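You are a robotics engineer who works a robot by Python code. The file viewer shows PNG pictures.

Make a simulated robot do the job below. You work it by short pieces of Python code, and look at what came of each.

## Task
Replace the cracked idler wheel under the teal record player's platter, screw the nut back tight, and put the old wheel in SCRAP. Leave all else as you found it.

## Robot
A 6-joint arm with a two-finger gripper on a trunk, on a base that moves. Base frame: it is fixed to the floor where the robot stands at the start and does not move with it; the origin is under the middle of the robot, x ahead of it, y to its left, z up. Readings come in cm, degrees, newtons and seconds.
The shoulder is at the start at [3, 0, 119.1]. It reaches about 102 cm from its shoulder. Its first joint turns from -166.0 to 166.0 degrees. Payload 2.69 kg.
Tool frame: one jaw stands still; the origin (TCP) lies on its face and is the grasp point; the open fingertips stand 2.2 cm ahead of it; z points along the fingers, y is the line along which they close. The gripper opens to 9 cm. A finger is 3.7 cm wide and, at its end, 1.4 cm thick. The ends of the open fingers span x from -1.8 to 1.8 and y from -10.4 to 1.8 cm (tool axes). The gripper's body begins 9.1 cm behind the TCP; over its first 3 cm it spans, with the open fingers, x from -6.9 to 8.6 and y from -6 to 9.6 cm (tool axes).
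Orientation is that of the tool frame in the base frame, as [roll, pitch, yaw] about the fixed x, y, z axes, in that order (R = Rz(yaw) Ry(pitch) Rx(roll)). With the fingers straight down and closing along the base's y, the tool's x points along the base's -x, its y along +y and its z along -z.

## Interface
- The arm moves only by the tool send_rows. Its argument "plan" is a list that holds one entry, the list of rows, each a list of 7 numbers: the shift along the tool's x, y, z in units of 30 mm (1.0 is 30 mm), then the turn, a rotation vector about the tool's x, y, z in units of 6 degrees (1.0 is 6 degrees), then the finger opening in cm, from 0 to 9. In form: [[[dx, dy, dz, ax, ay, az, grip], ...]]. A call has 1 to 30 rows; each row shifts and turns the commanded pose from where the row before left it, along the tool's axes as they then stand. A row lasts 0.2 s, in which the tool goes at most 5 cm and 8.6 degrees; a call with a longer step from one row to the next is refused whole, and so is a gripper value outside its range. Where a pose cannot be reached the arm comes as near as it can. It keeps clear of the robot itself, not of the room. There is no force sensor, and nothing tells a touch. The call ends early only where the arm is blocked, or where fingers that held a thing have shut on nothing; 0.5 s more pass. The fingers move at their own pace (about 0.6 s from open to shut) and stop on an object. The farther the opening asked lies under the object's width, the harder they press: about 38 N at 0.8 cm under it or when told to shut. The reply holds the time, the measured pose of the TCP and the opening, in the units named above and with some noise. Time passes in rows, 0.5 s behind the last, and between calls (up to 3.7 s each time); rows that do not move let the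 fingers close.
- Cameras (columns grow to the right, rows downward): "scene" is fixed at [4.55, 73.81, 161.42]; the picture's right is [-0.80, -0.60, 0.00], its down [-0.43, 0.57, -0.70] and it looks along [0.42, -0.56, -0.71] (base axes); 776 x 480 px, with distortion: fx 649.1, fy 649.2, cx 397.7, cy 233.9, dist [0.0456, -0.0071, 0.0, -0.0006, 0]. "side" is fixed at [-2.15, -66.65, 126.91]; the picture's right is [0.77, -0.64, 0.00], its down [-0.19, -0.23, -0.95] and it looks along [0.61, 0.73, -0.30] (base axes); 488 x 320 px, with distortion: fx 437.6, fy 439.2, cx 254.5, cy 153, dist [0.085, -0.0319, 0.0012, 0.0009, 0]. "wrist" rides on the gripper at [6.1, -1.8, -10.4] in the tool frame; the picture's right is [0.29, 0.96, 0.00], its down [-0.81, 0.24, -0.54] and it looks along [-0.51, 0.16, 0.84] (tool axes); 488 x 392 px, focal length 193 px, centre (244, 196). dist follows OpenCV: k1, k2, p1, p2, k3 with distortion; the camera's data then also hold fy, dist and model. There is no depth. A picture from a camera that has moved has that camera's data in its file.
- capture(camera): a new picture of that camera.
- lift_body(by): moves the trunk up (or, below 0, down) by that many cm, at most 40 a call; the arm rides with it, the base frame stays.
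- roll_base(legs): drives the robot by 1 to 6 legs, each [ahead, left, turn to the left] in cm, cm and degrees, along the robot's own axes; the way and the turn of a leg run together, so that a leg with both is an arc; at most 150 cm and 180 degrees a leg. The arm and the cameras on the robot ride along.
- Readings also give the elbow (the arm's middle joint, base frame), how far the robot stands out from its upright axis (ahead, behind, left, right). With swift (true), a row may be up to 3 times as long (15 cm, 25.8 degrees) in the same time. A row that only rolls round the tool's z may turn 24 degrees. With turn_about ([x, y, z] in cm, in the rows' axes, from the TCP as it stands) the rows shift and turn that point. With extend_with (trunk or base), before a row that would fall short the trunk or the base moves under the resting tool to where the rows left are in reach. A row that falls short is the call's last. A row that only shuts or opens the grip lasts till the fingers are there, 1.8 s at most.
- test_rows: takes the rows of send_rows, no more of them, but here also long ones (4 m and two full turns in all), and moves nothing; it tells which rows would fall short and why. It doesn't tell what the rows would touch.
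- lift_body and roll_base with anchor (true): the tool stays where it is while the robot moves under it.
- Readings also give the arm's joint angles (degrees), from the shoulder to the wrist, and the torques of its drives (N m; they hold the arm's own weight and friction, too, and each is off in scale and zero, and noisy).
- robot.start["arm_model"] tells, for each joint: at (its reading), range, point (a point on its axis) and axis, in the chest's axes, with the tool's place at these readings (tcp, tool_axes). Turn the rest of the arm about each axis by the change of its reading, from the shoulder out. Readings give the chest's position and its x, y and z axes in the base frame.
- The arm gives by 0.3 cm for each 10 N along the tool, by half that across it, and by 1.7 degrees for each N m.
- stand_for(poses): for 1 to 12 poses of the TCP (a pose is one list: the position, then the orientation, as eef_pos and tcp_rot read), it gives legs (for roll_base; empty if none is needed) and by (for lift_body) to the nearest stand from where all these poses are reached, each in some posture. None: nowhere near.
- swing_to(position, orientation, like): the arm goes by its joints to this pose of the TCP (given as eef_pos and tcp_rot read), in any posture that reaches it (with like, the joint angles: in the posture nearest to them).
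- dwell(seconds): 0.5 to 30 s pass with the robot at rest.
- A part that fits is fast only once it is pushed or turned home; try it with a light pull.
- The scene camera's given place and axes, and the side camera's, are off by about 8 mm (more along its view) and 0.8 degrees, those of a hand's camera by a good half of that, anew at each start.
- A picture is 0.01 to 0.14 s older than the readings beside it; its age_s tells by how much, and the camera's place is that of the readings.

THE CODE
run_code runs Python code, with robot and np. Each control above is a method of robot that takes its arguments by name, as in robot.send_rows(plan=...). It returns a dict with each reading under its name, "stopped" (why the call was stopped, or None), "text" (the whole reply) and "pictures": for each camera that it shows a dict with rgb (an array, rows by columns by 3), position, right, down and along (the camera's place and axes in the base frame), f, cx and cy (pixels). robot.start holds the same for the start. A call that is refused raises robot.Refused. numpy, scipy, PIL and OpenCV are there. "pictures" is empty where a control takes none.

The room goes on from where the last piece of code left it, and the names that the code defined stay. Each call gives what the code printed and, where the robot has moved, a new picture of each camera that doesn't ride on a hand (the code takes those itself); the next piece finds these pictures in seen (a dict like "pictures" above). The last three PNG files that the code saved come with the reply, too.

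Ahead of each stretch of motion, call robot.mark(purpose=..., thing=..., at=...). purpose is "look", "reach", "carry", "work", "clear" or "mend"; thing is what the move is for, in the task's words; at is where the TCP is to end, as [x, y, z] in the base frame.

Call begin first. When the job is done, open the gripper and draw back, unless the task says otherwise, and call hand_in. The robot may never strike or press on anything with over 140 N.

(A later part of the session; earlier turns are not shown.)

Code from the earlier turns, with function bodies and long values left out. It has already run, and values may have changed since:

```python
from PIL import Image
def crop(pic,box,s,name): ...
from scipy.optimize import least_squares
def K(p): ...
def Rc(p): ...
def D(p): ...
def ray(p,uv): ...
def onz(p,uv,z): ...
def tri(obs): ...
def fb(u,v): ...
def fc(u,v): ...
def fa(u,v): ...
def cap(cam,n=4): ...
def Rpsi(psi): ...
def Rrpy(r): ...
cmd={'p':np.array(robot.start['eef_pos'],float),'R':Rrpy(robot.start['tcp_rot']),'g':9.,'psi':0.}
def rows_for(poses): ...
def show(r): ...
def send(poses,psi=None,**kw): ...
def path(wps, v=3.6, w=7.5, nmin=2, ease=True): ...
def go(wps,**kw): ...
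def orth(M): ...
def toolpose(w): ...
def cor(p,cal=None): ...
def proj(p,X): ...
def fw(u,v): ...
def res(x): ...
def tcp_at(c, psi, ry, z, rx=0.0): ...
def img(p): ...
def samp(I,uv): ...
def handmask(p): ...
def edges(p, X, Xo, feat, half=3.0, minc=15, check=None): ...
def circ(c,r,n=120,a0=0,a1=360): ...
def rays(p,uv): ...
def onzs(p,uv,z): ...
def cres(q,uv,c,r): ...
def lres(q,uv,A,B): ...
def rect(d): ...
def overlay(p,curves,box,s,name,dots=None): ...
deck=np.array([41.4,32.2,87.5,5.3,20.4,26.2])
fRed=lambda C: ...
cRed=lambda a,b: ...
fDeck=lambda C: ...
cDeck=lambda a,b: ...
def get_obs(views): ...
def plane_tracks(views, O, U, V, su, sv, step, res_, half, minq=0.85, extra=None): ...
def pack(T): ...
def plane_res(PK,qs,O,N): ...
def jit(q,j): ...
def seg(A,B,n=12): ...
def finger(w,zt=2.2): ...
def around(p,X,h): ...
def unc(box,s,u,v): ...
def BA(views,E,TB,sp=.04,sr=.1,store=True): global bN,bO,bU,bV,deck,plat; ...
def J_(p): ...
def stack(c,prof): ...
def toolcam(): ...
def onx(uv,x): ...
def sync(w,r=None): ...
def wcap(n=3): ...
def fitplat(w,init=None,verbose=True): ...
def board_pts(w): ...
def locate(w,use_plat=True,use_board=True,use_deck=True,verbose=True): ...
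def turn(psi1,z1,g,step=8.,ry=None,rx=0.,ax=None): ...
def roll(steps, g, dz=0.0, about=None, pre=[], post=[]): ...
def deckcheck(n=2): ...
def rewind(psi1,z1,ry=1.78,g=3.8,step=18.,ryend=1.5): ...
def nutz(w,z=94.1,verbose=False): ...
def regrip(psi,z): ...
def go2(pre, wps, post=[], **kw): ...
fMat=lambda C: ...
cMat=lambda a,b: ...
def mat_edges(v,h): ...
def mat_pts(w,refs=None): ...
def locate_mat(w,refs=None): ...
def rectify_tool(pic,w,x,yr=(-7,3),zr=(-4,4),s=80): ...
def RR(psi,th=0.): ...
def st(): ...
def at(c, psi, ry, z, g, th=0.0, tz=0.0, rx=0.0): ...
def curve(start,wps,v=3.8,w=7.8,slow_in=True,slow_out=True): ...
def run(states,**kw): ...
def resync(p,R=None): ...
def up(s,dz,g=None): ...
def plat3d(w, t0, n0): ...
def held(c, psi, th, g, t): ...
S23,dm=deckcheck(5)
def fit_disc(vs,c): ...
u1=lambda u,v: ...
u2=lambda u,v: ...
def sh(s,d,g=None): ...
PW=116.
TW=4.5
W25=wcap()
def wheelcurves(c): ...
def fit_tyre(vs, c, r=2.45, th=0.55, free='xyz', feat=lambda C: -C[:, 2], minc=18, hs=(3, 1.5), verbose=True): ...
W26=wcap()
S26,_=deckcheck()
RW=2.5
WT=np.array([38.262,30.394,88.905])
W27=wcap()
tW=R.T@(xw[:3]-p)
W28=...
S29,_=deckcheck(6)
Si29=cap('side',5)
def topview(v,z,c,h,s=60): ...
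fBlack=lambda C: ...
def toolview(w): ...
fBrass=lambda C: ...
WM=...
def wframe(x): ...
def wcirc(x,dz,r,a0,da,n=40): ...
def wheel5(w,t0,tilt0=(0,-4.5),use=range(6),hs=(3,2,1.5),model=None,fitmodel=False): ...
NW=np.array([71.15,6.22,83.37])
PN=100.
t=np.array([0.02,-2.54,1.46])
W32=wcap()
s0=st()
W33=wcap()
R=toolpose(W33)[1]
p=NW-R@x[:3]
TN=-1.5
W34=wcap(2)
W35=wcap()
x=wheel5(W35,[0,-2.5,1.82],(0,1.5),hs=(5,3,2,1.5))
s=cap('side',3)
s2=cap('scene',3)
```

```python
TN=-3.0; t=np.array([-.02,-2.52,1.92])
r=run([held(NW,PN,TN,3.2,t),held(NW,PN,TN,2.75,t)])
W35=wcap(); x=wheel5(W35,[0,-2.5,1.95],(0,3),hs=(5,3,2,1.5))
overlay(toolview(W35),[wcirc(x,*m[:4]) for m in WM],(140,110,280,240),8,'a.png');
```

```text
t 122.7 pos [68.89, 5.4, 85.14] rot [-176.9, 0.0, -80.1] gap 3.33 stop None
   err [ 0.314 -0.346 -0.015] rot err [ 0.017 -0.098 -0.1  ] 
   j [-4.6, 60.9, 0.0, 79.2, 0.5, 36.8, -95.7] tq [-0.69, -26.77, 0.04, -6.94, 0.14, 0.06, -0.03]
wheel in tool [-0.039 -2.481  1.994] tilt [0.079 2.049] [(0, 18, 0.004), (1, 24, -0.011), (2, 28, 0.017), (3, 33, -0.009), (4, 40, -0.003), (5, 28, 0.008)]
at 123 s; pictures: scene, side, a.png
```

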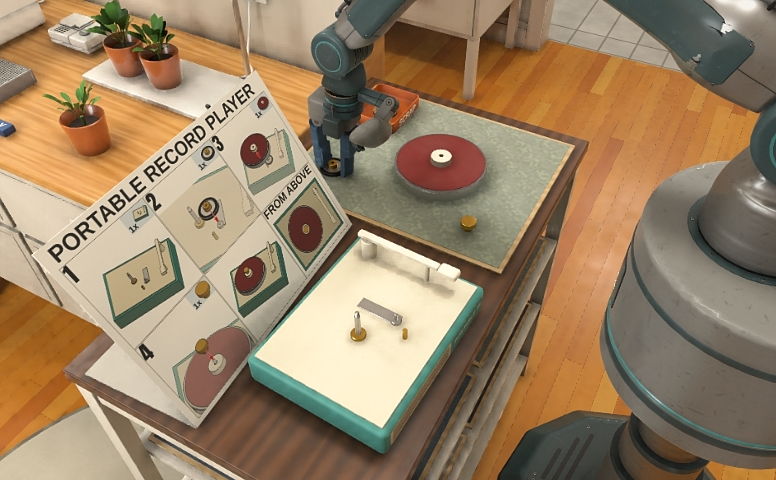

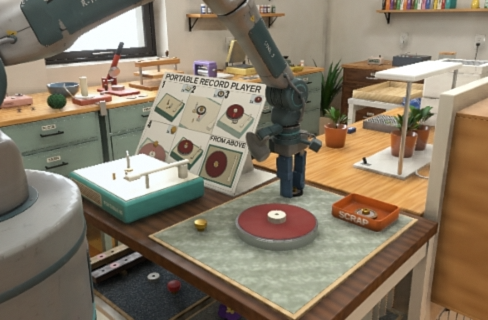

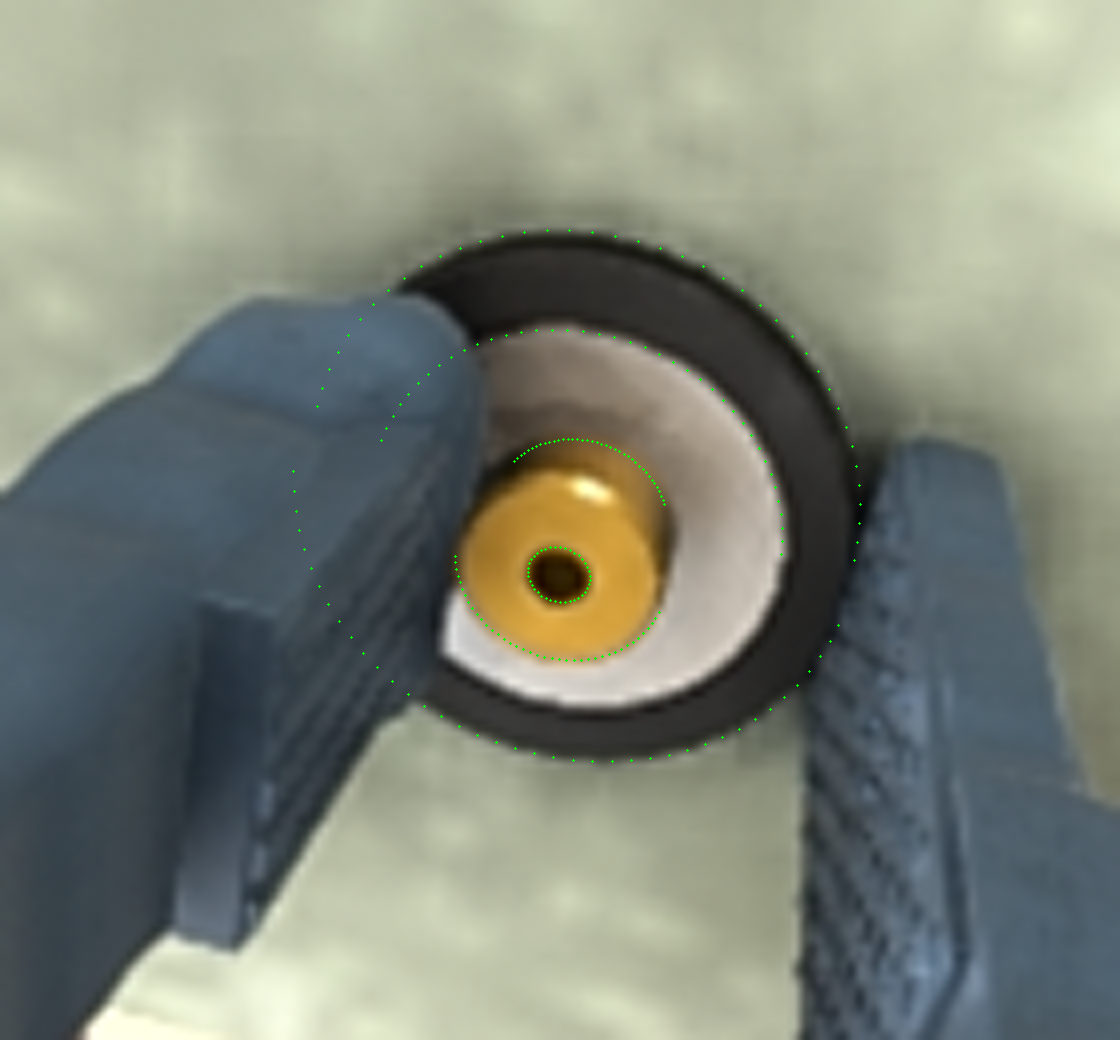

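```python
tN=x[:3].copy()
robot.mark(purpose='carry',thing='new idler wheel',at=[float(v) for v in held(WT,PW,-2,3,tN)[:3]])
s0=st(); r=run([up(s0,z) for z in (.15,.4,.8)])
W36=wcap(); x=wheel5(W36,tN,(0,2),hs=(5,3,2,1.5))
overlay(toolview(W36),[wcirc(x,*m[:4]) for m in WM],(140,110,280,240),8,'a.png');
```

```text
t 123.6 pos [68.92, 5.46, 85.69] rot [-177.0, 0.0, -80.2] gap 3.33 stop None
   err [ 0.344 -0.286 -0.265] rot err [-0.   0.  -0.2] 
   j [-4.6, 60.3, 0.0, 79.3, 0.5, 37.2, -95.6] tq [0.02, -28.61, -0.16, -7.99, 0.18, 0.03, 0.03]
wheel in tool [-0.026 -2.481  1.971] tilt [0.384 2.047] [(0, 18, 0.002), (1, 23, -0.013), (2, 29, 0.015), (3, 31, -0.01), (4, 40, -0.002), (5, 28, 0.007)]
at 124 s; pictures: scene, side, a.png
```

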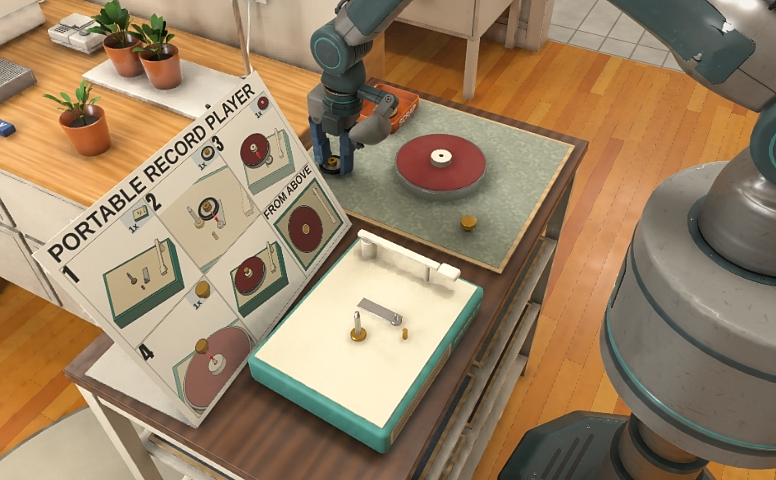

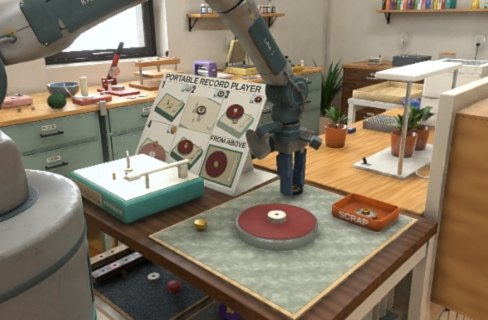

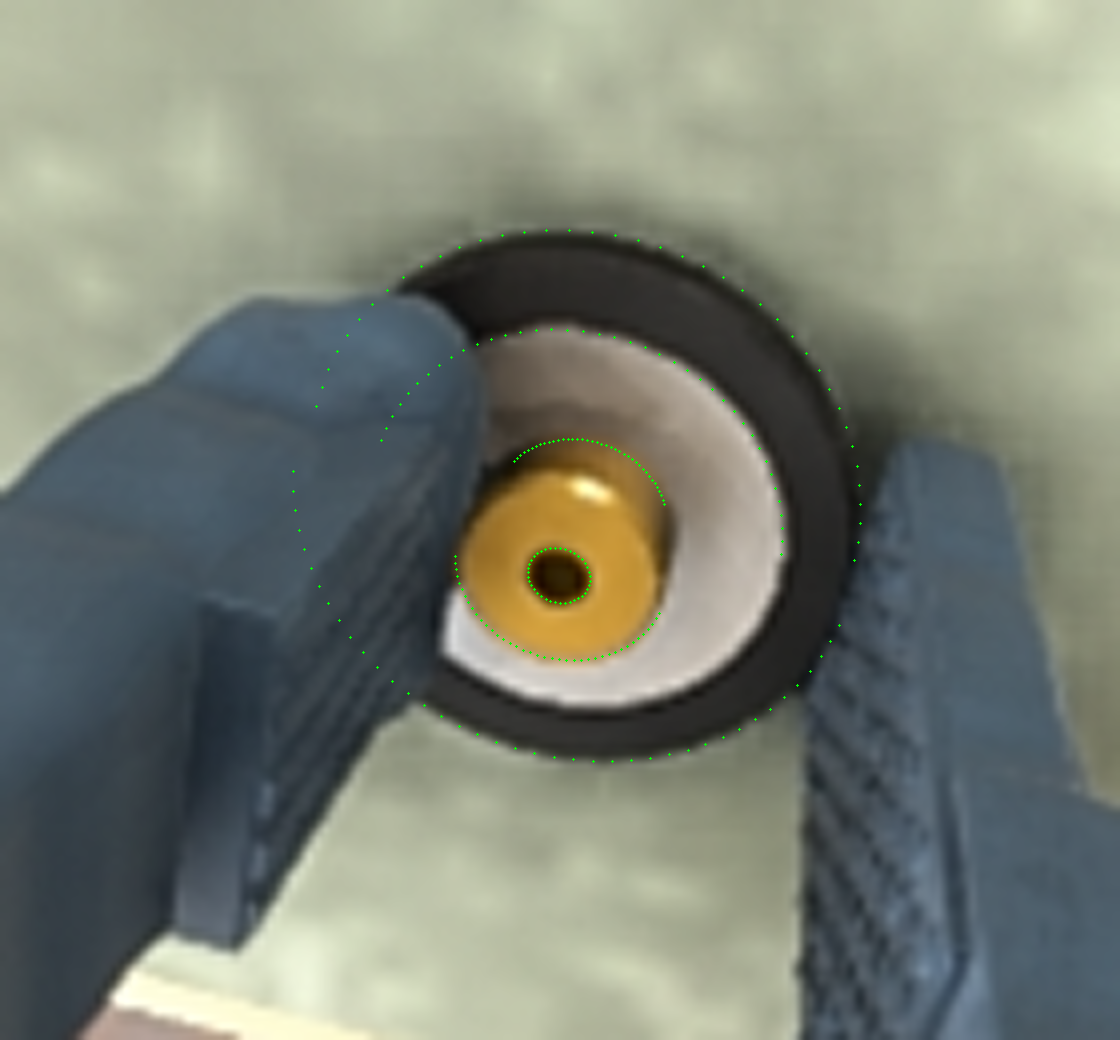

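```python
resync(cmd['p']+np.array([.3,-.33,-.2])+[-.15,.03,0]); TN=-2.05; g=2.75
r=run(curve(st(),[held((70.8,6.0,86.5),PN,-3,g,tN),held((66,5.5,91),101,-2.8,g,tN),held((55,8.5,95.5),106,-2.5,g,tN),held((44,20,96.7),112,TN,g,tN),held((38.6,29.3,95.7),PW,TN,g,tN),held((*WT[:2],93.3),PW,TN,g,tN),held((*WT[:2],90.8),PW,TN,g,tN)],v=3.2))
W37=wcap(4); W37['n']='W37'; x=wheel5(W37,tN,(0,2),hs=(5,3,2,1.5)); p,R=locate(W37,use_plat=False); print('wheel at',p+R@x[:3])
S37,_=deckcheck(4); Si37=cap('side',3);Si37['cam']='side'
crop(W37,(0,0,488,392),2.5,'a.png')
Image.fromarray(np.hstack([overlay(Si37,[],around(Si37,WT+[0,0,1.5],25),16,None),overlay(S37,[],around(S37,WT+[0,0,1.5],40),10,None)])).save('b.png')
```

```text
t 128.0 pos [36.2, 29.16, 92.62] rot [-178.1, 0.1, -64.3] gap 3.33 stop None
   err [ 0.214 -0.081 -0.084] rot err [ 0.025  0.179 -0.3  ] 
   j [-41.5, 34.5, 0.0, 124.9, -1.2, 18.6, -73.0] tq [-0.76, -19.66, 0.35, -4.46, 0.04, 0.04, -0.05]
wheel in tool [-0.011 -2.484  1.949] tilt [0.774 1.639] [(0, 18, 0.004), (1, 24, -0.026), (2, 28, 0.012), (3, 30, -0.007), (4, 40, 0.003), (5, 32, 0.005)]
located TCP [36.07  29.154 92.644] err vs cmd [ 0.084 -0.086 -0.06 ] [ 0.053  0.195 -0.312] 
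   jit [-0.14  -0.157 -0.036  0.03   0.021  0.111] sd [0.066 0.028 0.017 0.07  0.176 0.046] [(0, 15), (1, 26), (3, 24)] 0 rms 0.31
wheel at [38.359 30.272 90.779]
player moved by [-0.008 -0.008  0.014]
at 128 s; pictures: scene, side, a.png, b.png
```

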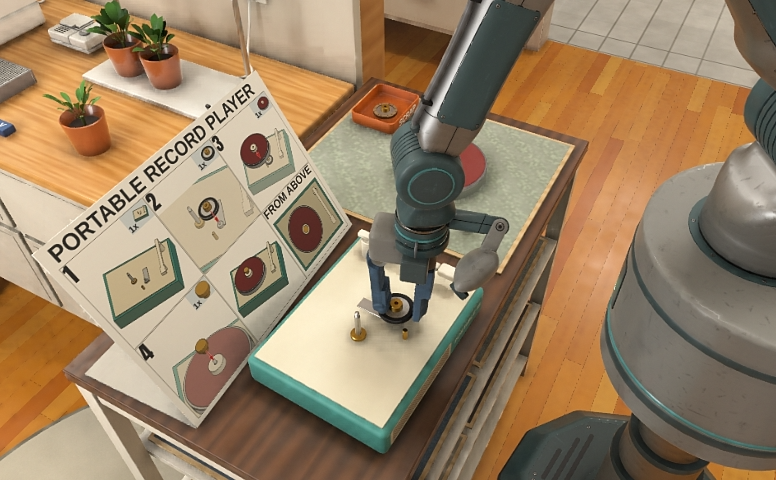

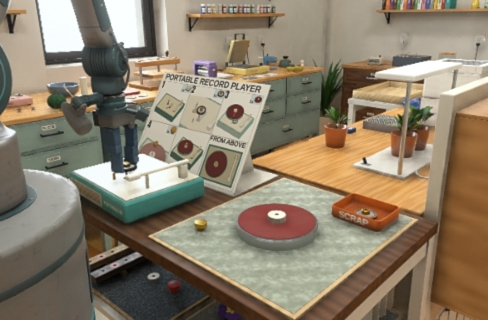

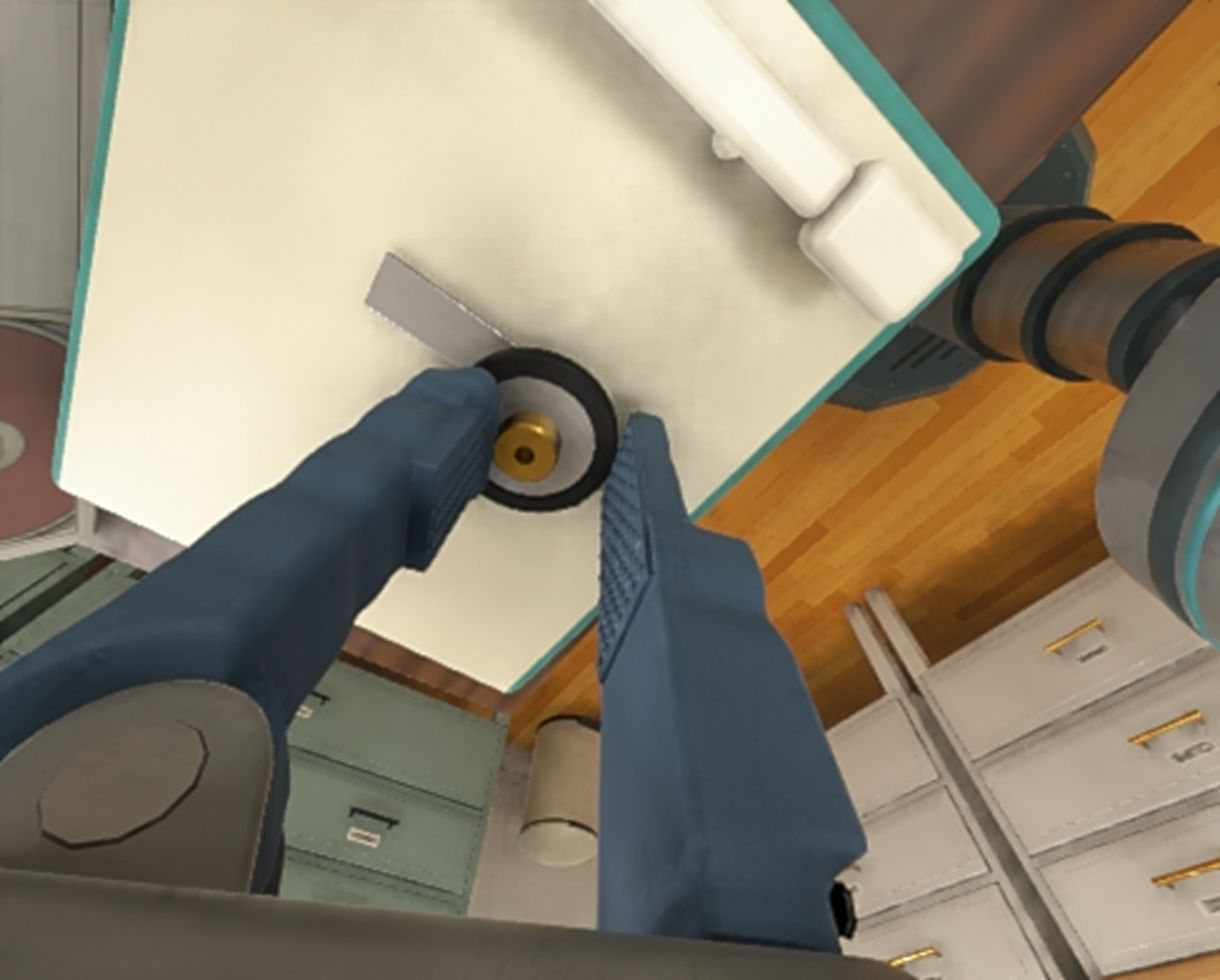

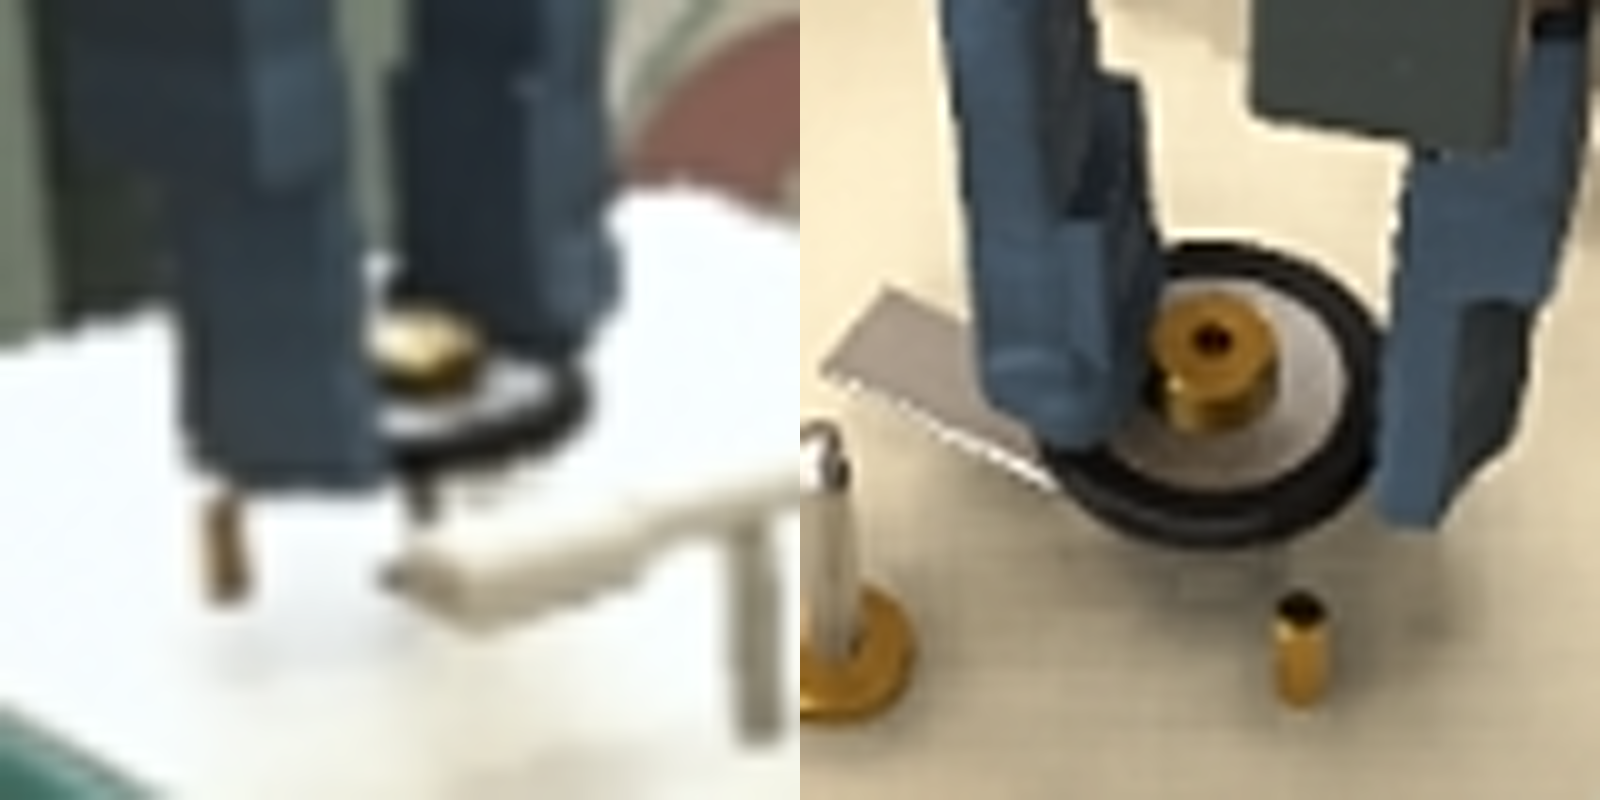

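```python
q5=cor(J_(W25)); ZL=87.8
c1,c2,c3,c4=[onz(q5,fw(*uv),ZL) for uv in [(346,247),(320,300),(462,327),(372,331)]]
cen=np.mean([c1,c2,c3,c4],0); fLev=lambda C:-(C[:,0]-C[:,2])*2-C[:,1]*.3
def line_edges(v,A,B,cen,feat,h,minc,n=20):
    Y=np.linspace(A,B,n+4)[2:-2]; return edges(v,Y,Y+.02*(Y-cen),feat,h,minc)
LINES=[]
def add_line(v,A,B,cen,feat,minc,n=20):
    for h in (3,1.5):
        X=onzs(cor(v),line_edges(v,A,B,cen,feat,h,minc,n),A[2]); m=X.mean(0); u=np.linalg.svd(X-m)[2][0]
        A=m+u*((A-m)@u);B=m+u*((B-m)@u)
    print(A,B,len(X)); LINES.append((A,B,cen,feat,minc,n))
v5=J_(W25); v5['mask']=handmask(W25)
for A,B in ((c1,c2),(c1,c3),(c2,c4)): add_line(v5,A,B,cen,fLev,15)
add_line(v5,onz(q5,fw(310,632),deck[2]),onz(q5,fw(480,688),deck[2]),deck[:3],lambda C:C[:,1],40)
def locate2(w):
    p,R=locate(w,use_plat=False,use_board=False,verbose=False); j=w.pop('jit'); Q=rect(deck)
    for h in (3,1.5):
        v=jit(w,j); Es=[]
        for i in (0,1,3):
            Y=np.linspace(Q[i],Q[(i+1)%4],44)[2:-2]; Es.append((Q[i],Q[(i+1)%4],edges(v,Y,Y+.01*(Y-deck[:3]),fDeck,h,40,cDeck),.5))
        for A,B,c,ft,mc,n in LINES: Es.append((A,B,line_edges(v,A,B,c,ft,h,mc,n),.3))
        Es=[e for e in Es if len(e[2])>2]
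        s=least_squares(lambda j:np.concatenate([j/([.2]*3+[.12]*3)]+[lres(cor(jit(w,j)),e,A,B)/sg for A,B,e,sg in Es]),j,loss='soft_l1'); j=s.x
    w['jit']=j; p,R=toolpose(J_(w)); print('located',p,'err',p-w['cmd']['p'],'sd',np.sqrt(np.diag(np.linalg.inv(s.jac.T@s.jac)))[:3],[len(e[2]) for e in Es],'rms',round(float(np.std(s.fun)),2)); return p,R
def hole_scene(s,c):
    q=cor(s); u,v=proj(q,c)[0]; I=img(s)[...,0]
    for it in range(4):
        U,V=np.meshgrid(np.arange(-3.6,3.61,.2),np.arange(-3,3.01,.2)); m=(U/3.6)**2+(V/3)**2<=1; f=samp(I,np.stack([u+U,v+V],-1)); wt=np.clip(np.percentile(f[m],75)*.85-f,0,None)*m
        u+=(wt*U).sum()/wt.sum(); v+=(wt*V).sum()/wt.sum()
    return onz(q,(u,v),c[2])
for w in (W26,W27,W28):
    w2=dict(w); p_,R_=locate2(w2); x_=wheel5(w,tW if w is not W26 else [-.16,-2.5,1.2]); print('   old wheel at',p_+R_@x_[:3])
print('old hole (scene)',hole_scene(S23,WT+[0,0,.85]),hole_scene(S26,WT+[0,0,.85]))
p,R=locate2(W37); c=p+R@x[:3]; print('new wheel at',c,'axis',R@wframe(x)[2],'hole (scene)',hole_scene(S37,c+[0,0,.85])); fit_tyre([S37],c,2.5,.48,free='xy',feat=fBlack,minc=60); fit_tyre([S23],WT,2.5,.48,free='xy');
```

```text
[44.558 29.797 87.8  ] [44.395 31.547 87.8  ] 20
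[44.484 29.718 87.8  ] [40.98  29.566 87.8  ] 20
[44.379 31.609 87.8  ] [42.881 31.459 87.8  ] 20
[38.61  45.092 87.686] [30.382 44.286 87.686] 20
located [36.2   29.25  90.258] err [ 0.095 -0.093 -0.135] sd [0.028 0.014 0.011] [9, 16, 20, 20, 8, 20] rms 1.09
wheel in tool [-0.148 -2.498  1.169] tilt [-0.139 -4.65 ] [(0, 24, 0.001), (1, 21, 0.001), (2, 40, -0.0), (3, 40, -0.001), (4, 40, 0.002), (5, 39, 0.0)]
   old wheel at [38.295 30.422 88.893]
located [36.134 29.43  90.303] err [0.019 0.083 0.009] sd [0.028 0.013 0.011] [7, 16, 20, 19, 17, 20] rms 0.97
wheel in tool [ 0.089 -2.452  1.155] tilt [ 0.1   -5.197] [(0, 24, 0.008), (1, 21, 0.0), (2, 40, -0.006), (3, 40, -0.004), (4, 40, 0.005), (5, 37, 0.011)]
   old wheel at [38.29  30.368 88.951]
located [36.135 29.418 90.71 ] err [ 0.031 -0.029  0.028] sd [0.031 0.015 0.012] [8, 16, 20, 20, 18, 20] rms 1.18
wheel in tool [ 0.092 -2.449  1.146] tilt [ 0.158 -4.44 ] [(0, 26, 0.006), (1, 19, 0.001), (2, 40, -0.006), (3, 40, -0.006), (4, 40, 0.003), (5, 37, 0.011)]
   old wheel at [38.286 30.356 89.363]
old hole (scene) [38.335 30.305 89.755] [38.333 30.354 89.755]
located [36.092 29.156 92.661] err [ 0.106 -0.084 -0.043] sd [0.018 0.017 0.011] [15, 26, 25, 20, 15, 20, 20] rms 0.92
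new wheel at [38.377 30.274 90.791] axis [ 0.006 -0.007 -1.   ] hole (scene) [38.396 30.232 91.641]
tyre [38.387 30.271 90.791  2.5    0.48 ] [25, 33] 0.1
tyre [38.267 30.398 88.905  2.5    0.48 ] [46, 41] 0.1
at 128 s; pictures: none, as the robot has not moved
```

```python
PIN=np.array([38.28,30.385]); tN=x[:3].copy(); resync(c-cmd['R']@tN)
r=run([held((*PIN,z),PW,TN,g,tN) for z in (90.5,90.25,90.18)])
def look_wheel(scene=True):
    global x,p,R,c,w,s
    w=wcap(3); x=wheel5(w,tN,(0,2),hs=(5,3,2,1.5)); p,R=locate2(w); c=p+R@x[:3]; print('wheel at',c,'off pin',c[:2]-PIN,'axis',R@wframe(x)[2])
    if scene:
        s,_=deckcheck(3); fit_tyre([s],c,2.5,.48,free='xy',feat=fBlack,minc=60)
        Image.fromarray(np.hstack([overlay(w,[],(130,110,290,270),5,None),overlay(s,[],around(s,WT+[0,0,1],40),10,None)])).save('a.png')
look_wheel()
```

```text
t 128.8 pos [36.1, 29.47, 92.2] rot [-178.1, 0.1, -64.3] gap 3.33 stop None
   err [0.109 0.213 0.161] rot err [ 0.025  0.179 -0.3  ] 
   j [-41.9, 35.2, 0.0, 124.6, -1.3, 18.1, -72.6] tq [-0.31, -20.24, 0.57, -4.64, 0.15, -0.12, -0.08]
wheel in tool [-0.005 -2.485  1.936] tilt [0.898 1.75 ] [(0, 18, 0.006), (1, 23, -0.024), (2, 28, 0.013), (3, 30, -0.012), (4, 40, -0.004), (5, 33, 0.003)]
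located [36.008 29.477 92.206] err [0.017 0.22  0.168] sd [0.017 0.015 0.01 ] [13, 25, 25, 20, 16, 20, 20] rms 1.01
wheel at [38.295 30.591 90.348] off pin [0.015 0.206] axis [ 0.005 -0.01  -1.   ]
player moved by [-0.009 -0.008  0.006]
tyre [38.283 30.599 90.348  2.5    0.48 ] [27, 37] 0.1
at 129 s; pictures: scene, side, a.png
```

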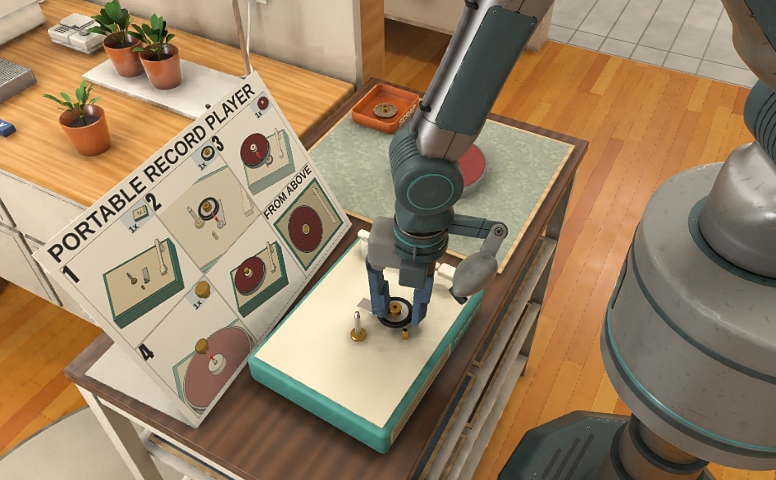

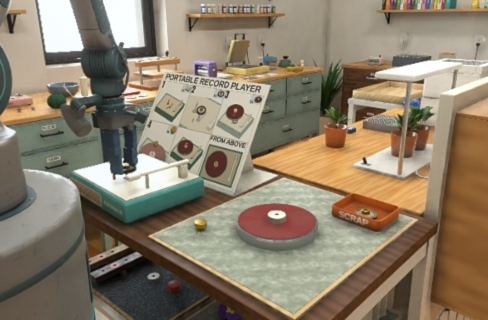

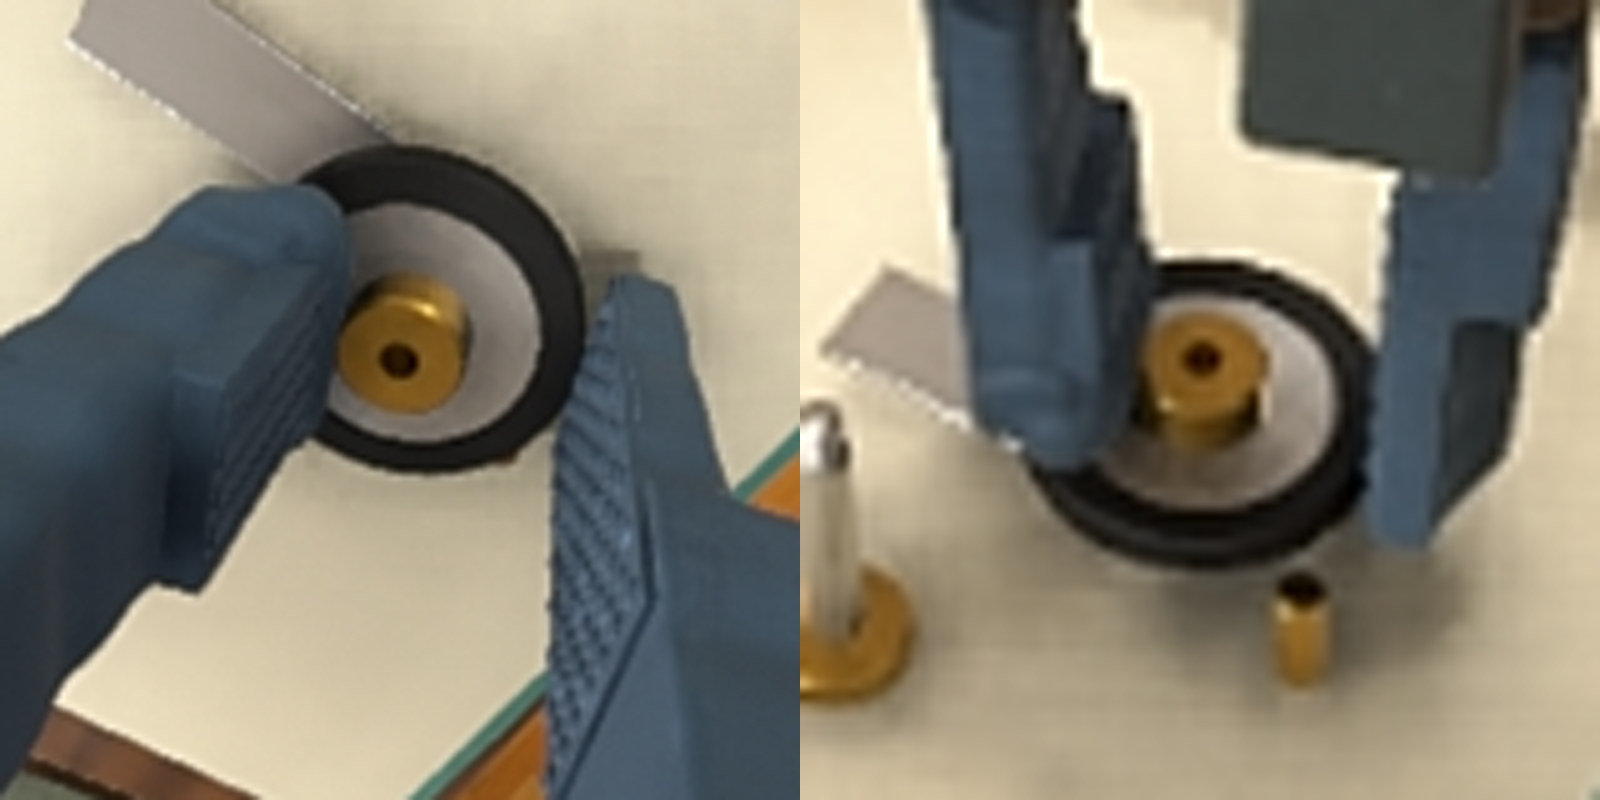

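```python
for z in (89.0,89.2,89.4,89.6): print(z,(proj(cor(S29),[*PIN,z])[0]-[340,290]+.5)*15,(proj(cor(Si29),[*PIN,z])[0]-[100,145]+.5)*20+[0,900])
e=(c-cmd['R']@tN)-cmd['p']; resync(cmd['p']+.7*e)
r=run([held((*PIN,z),PW,TN,g,tN) for z in (90.1,89.92,89.88)])
look_wheel()
```

```text
89.0 [841.829 393.296] [ 537.311 1469.79 ]
89.2 [841.872 379.92 ] [ 535.906 1454.251]
89.4 [841.915 366.502] [ 534.499 1438.695]
89.6 [841.957 353.041] [ 533.089 1423.122]
t 129.6 pos [36.18, 29.25, 91.69] rot [-178.1, 0.2, -64.3] gap 3.3 stop None
   err [ 0.189 -0.007 -0.049] rot err [ 0.115  0.222 -0.3  ] 
   j [-41.7, 35.7, 0.0, 124.7, -1.2, 17.7, -72.8] tq [-0.83, -19.82, 0.65, -4.61, 0.02, -0.2, 0.03]
wheel in tool [-0.027 -2.486  1.977] tilt [0.646 1.764] [(0, 16, 0.004), (1, 25, -0.017), (2, 28, 0.017), (3, 31, -0.01), (4, 40, -0.007), (5, 32, 0.005)]
located [36.078 29.31  91.848] err [0.087 0.053 0.11 ] sd [0.015 0.015 0.01 ] [14, 26, 24, 20, 16, 20, 19] rms 0.86
wheel at [38.358 30.444 89.951] off pin [0.078 0.059] axis [ 0.004 -0.006 -1.   ]
player moved by [-0.009 -0.008  0.005]
tyre [38.383 30.409 89.951  2.5    0.48 ] [28, 26] 0.14
at 130 s; pictures: scene, side, a.png
```

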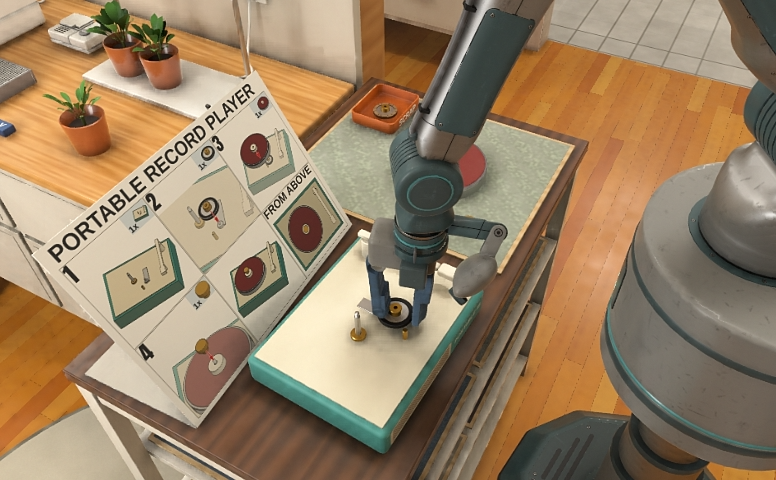

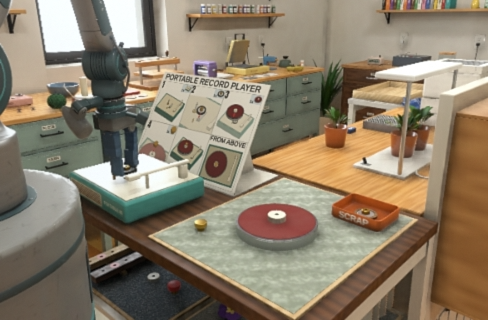

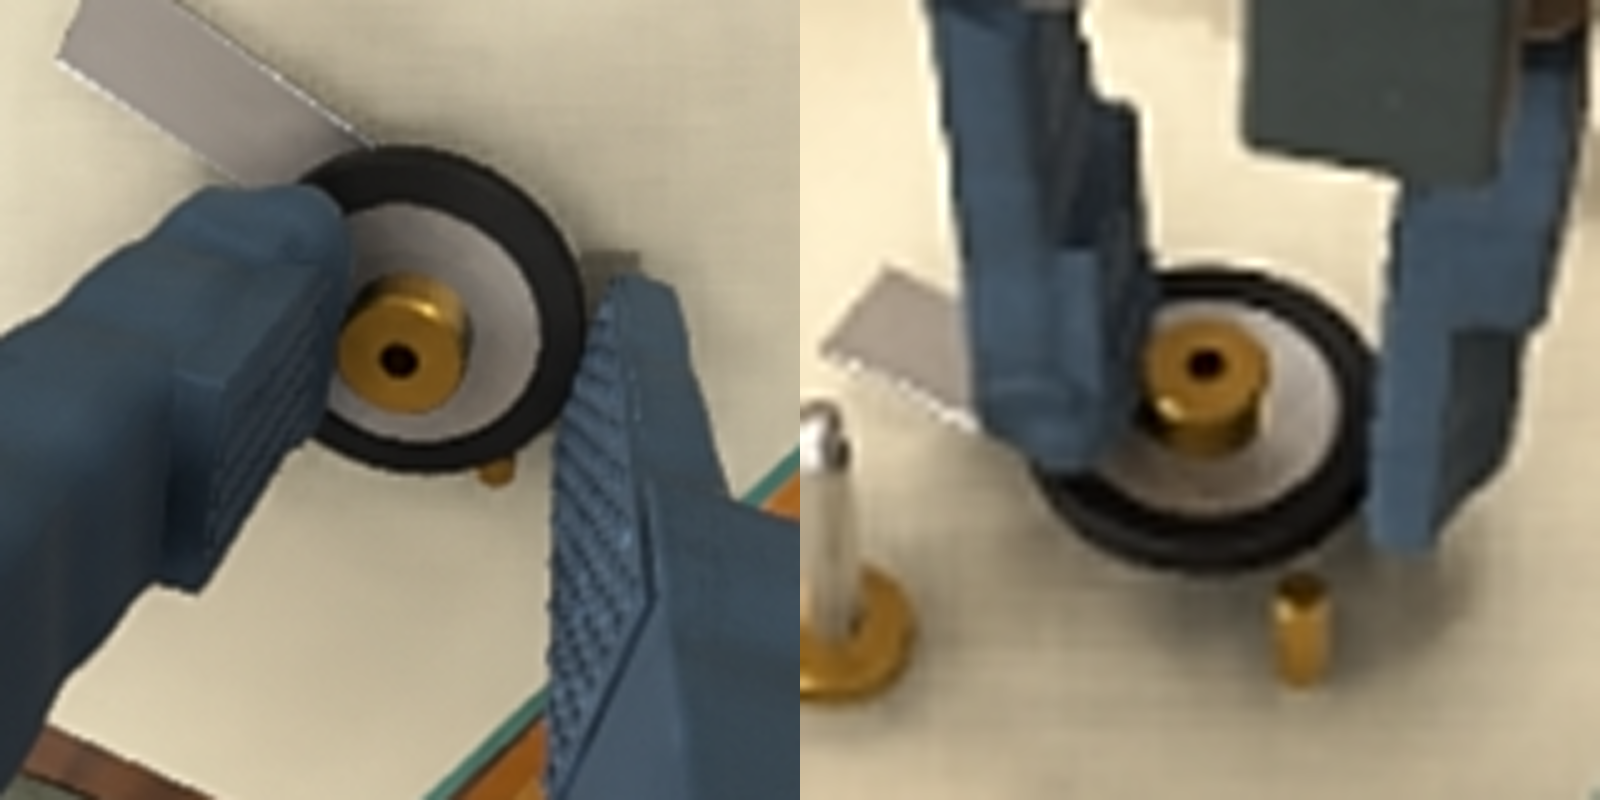

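```python
e=(c-cmd['R']@tN)-cmd['p']; resync(cmd['p']+.75*e)
r=run([held((*PIN,z),PW,TN,g,tN) for z in (89.88,89.75,89.62,89.55)])
look_wheel()
```

```text
t 130.6 pos [36.1, 29.29, 91.51] rot [-178.2, 0.1, -64.3] gap 3.3 stop None
   err [0.109 0.033 0.101] rot err [-0.019  0.269 -0.3  ] 
   j [-41.8, 36.1, 0.0, 124.7, -1.4, 17.2, -72.6] tq [-0.67, -20.74, 0.35, -4.77, 0.05, -0.01, 0.02]
wheel in tool [-0.012 -2.482  1.949] tilt [0.745 1.917] [(0, 17, 0.004), (1, 23, -0.022), (2, 28, 0.013), (3, 31, -0.006), (4, 40, -0.008), (5, 33, 0.005)]
located [35.973 29.317 91.503] err [-0.018  0.06   0.094] sd [0.014 0.014 0.009] [13, 25, 25, 20, 17, 20, 19] rms 1.0
wheel at [38.255 30.435 89.633] off pin [-0.025  0.05 ] axis [ 0.002 -0.01  -1.   ]
player moved by [-0.008 -0.008  0.008]
tyre [38.239 30.425 89.633  2.5    0.48 ] [24, 17] 0.09
at 131 s; pictures: scene, side, a.png
```

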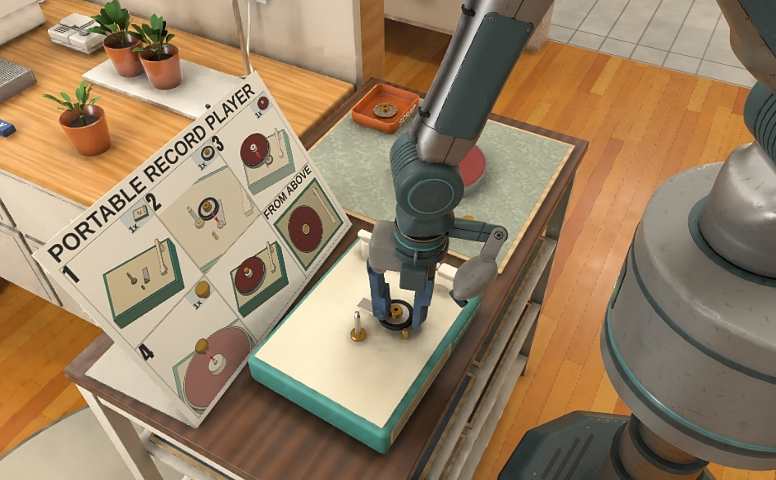

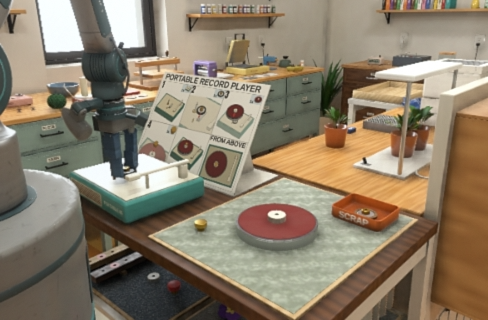

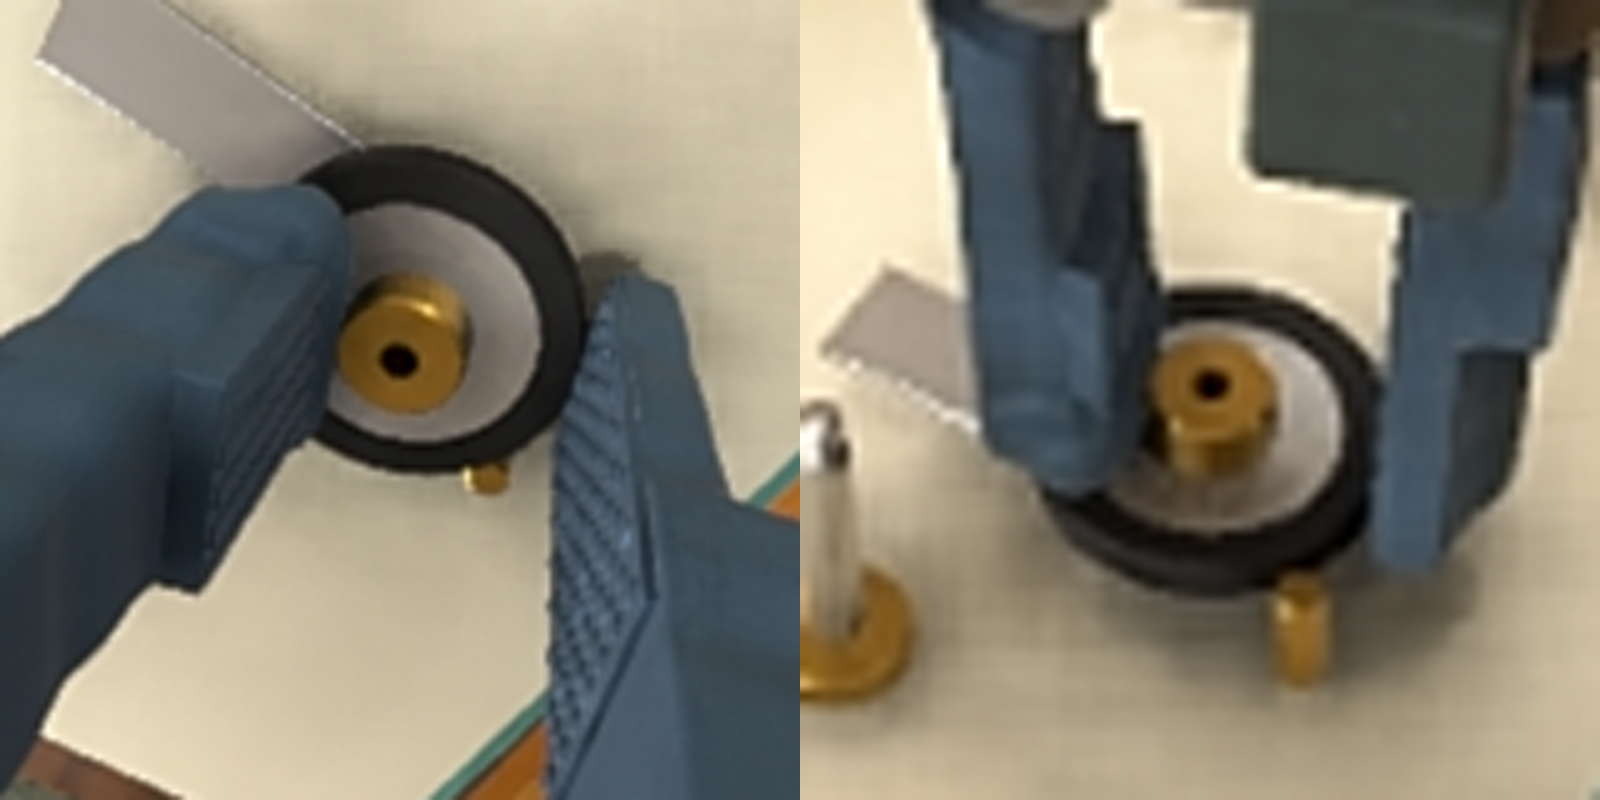

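```python
e=(c-cmd['R']@tN)-cmd['p']; resync(cmd['p']+.75*e)
robot.mark(purpose='work',thing='new idler wheel',at=[float(v) for v in held((*PIN,88.9),PW,TN,g,tN)[:3]])
r=run([held((*PIN,z),PW,TN,g,tN) for z in (89.4,89.15,88.95,88.8,88.68,88.62)])
look_wheel()
```

```text
t 131.8 pos [36.05, 29.31, 90.7] rot [-177.9, 0.2, -64.3] gap 3.29 stop None
   err [0.059 0.053 0.221] rot err [ 0.202  0.042 -0.3  ] 
   j [-41.8, 37.2, 0.0, 124.7, -1.9, 16.0, -72.0] tq [-2.2, -15.87, 0.41, -3.89, 0.38, -0.64, -0.1]
wheel in tool [ 0.008 -2.483  1.915] tilt [0.878 1.447] [(0, 16, 0.002), (1, 23, -0.032), (2, 28, 0.007), (3, 30, -0.002), (4, 37, 0.003), (5, 33, 0.007)]
located [35.973 29.24  90.765] err [-0.018 -0.016  0.286] sd [0.014 0.013 0.009] [13, 18, 24, 20, 17, 20, 19] rms 0.98
wheel at [38.273 30.341 88.939] off pin [-0.007 -0.044] axis [ 0.015 -0.006 -1.   ]
player moved by [-0.008 -0.008  0.01 ]
tyre [38.276 30.379 88.939  2.5    0.48 ] [25, 28] 0.13
at 132 s; pictures: scene, side, a.png
```

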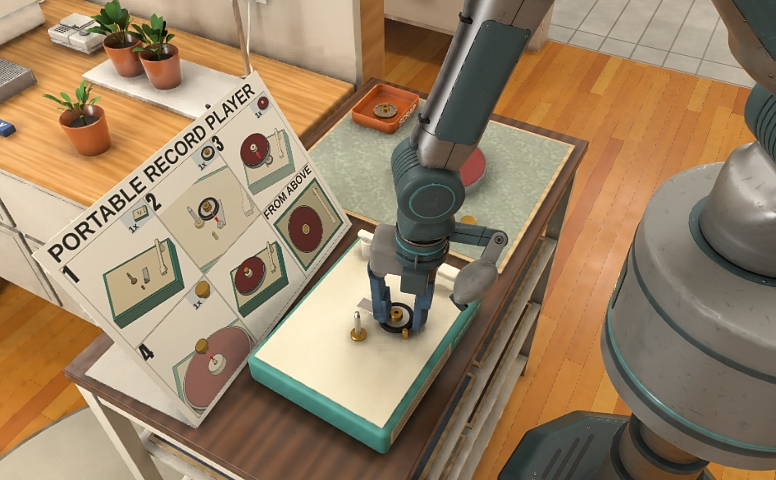

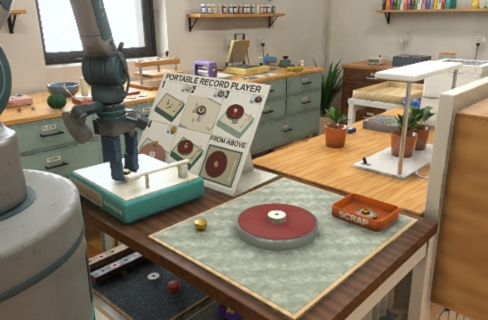

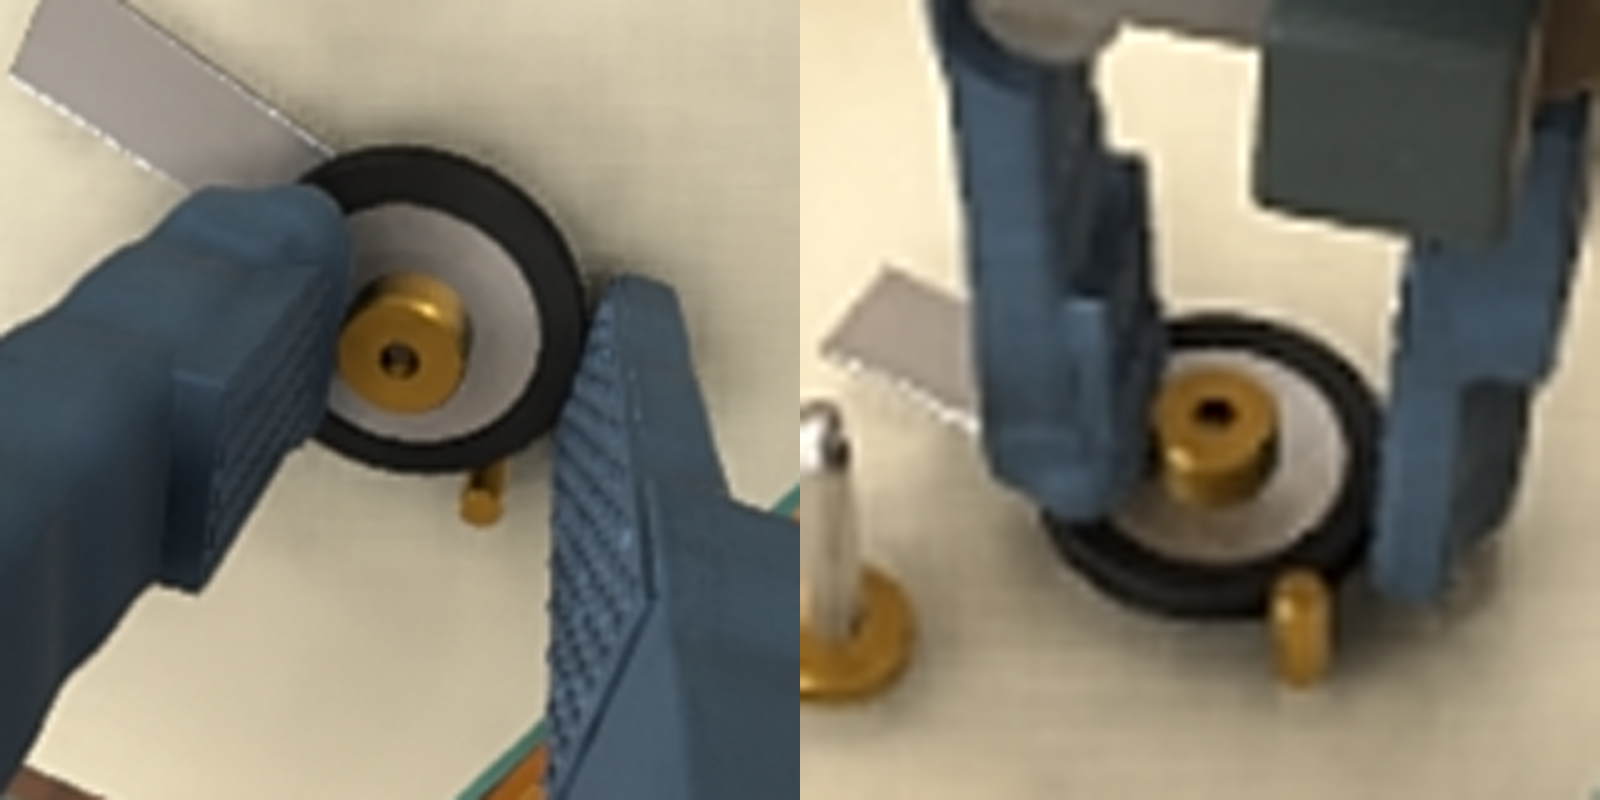

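```python
zs=p[2]
r=run([held((*PIN,z),PW,TN,g,tN) for z in (88.48,88.35,88.35)])
look_wheel(False); print('sank by',zs-p[2]); zs2=p[2]
r=run([held((*PIN,z),PW,TN,g,tN) for z in (88.7,88.95,89.05)])
look_wheel(); print('rose by',p[2]-zs2)
```

```text
t 132.5 pos [36.04, 29.31, 90.69] rot [-177.4, 0.2, -64.4] gap 3.29 stop None
   err [0.049 0.053 0.481] rot err [ 0.419 -0.408 -0.401] 
   j [-41.8, 37.2, 0.0, 124.9, -2.1, 15.5, -71.7] tq [-0.72, -14.57, -0.07, -2.65, 0.18, 0.01, -0.08]
wheel in tool [ 0.003 -2.483  1.924] tilt [0.839 1.407] [(0, 16, 0.002), (1, 23, -0.032), (2, 28, 0.008), (3, 30, -0.005), (4, 36, 0.002), (5, 32, 0.006)]
located [35.955 29.237 90.751] err [-0.036 -0.02   0.543] sd [0.013 0.013 0.009] [13, 23, 24, 20, 17, 20, 19] rms 0.97
wheel at [38.264 30.347 88.934] off pin [-0.016 -0.038] axis [ 0.021 -0.002 -1.   ]
sank by 0.013672364244101232
t 133.4 pos [36.07, 29.23, 90.87] rot [-178.3, 0.2, -64.3] gap 3.29 stop None
   err [ 0.079 -0.027 -0.039] rot err [ 0.027  0.402 -0.299] 
   j [-41.7, 36.9, 0.0, 124.6, -1.4, 16.5, -72.7] tq [0.31, -20.96, 0.38, -4.13, 0.21, -0.17, -0.09]
wheel in tool [ 0.001 -2.482  1.918] tilt [1.054 1.477] [(0, 16, 0.003), (1, 23, -0.026), (2, 28, 0.011), (3, 31, -0.008), (4, 40, -0.002), (5, 33, 0.005)]
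located [36.001 29.295 90.942] err [0.01  0.038 0.033] sd [0.013 0.013 0.009] [13, 22, 24, 20, 15, 20, 19] rms 0.78
wheel at [38.289 30.401 89.103] off pin [0.009 0.016] axis [ 0.012 -0.011 -1.   ]
player moved by [-0.009 -0.008  0.007]
tyre [38.279 30.431 89.103  2.5    0.48 ] [25, 32] 0.12
rose by 0.1908333294119018
at 133 s; pictures: scene, side, a.png
```

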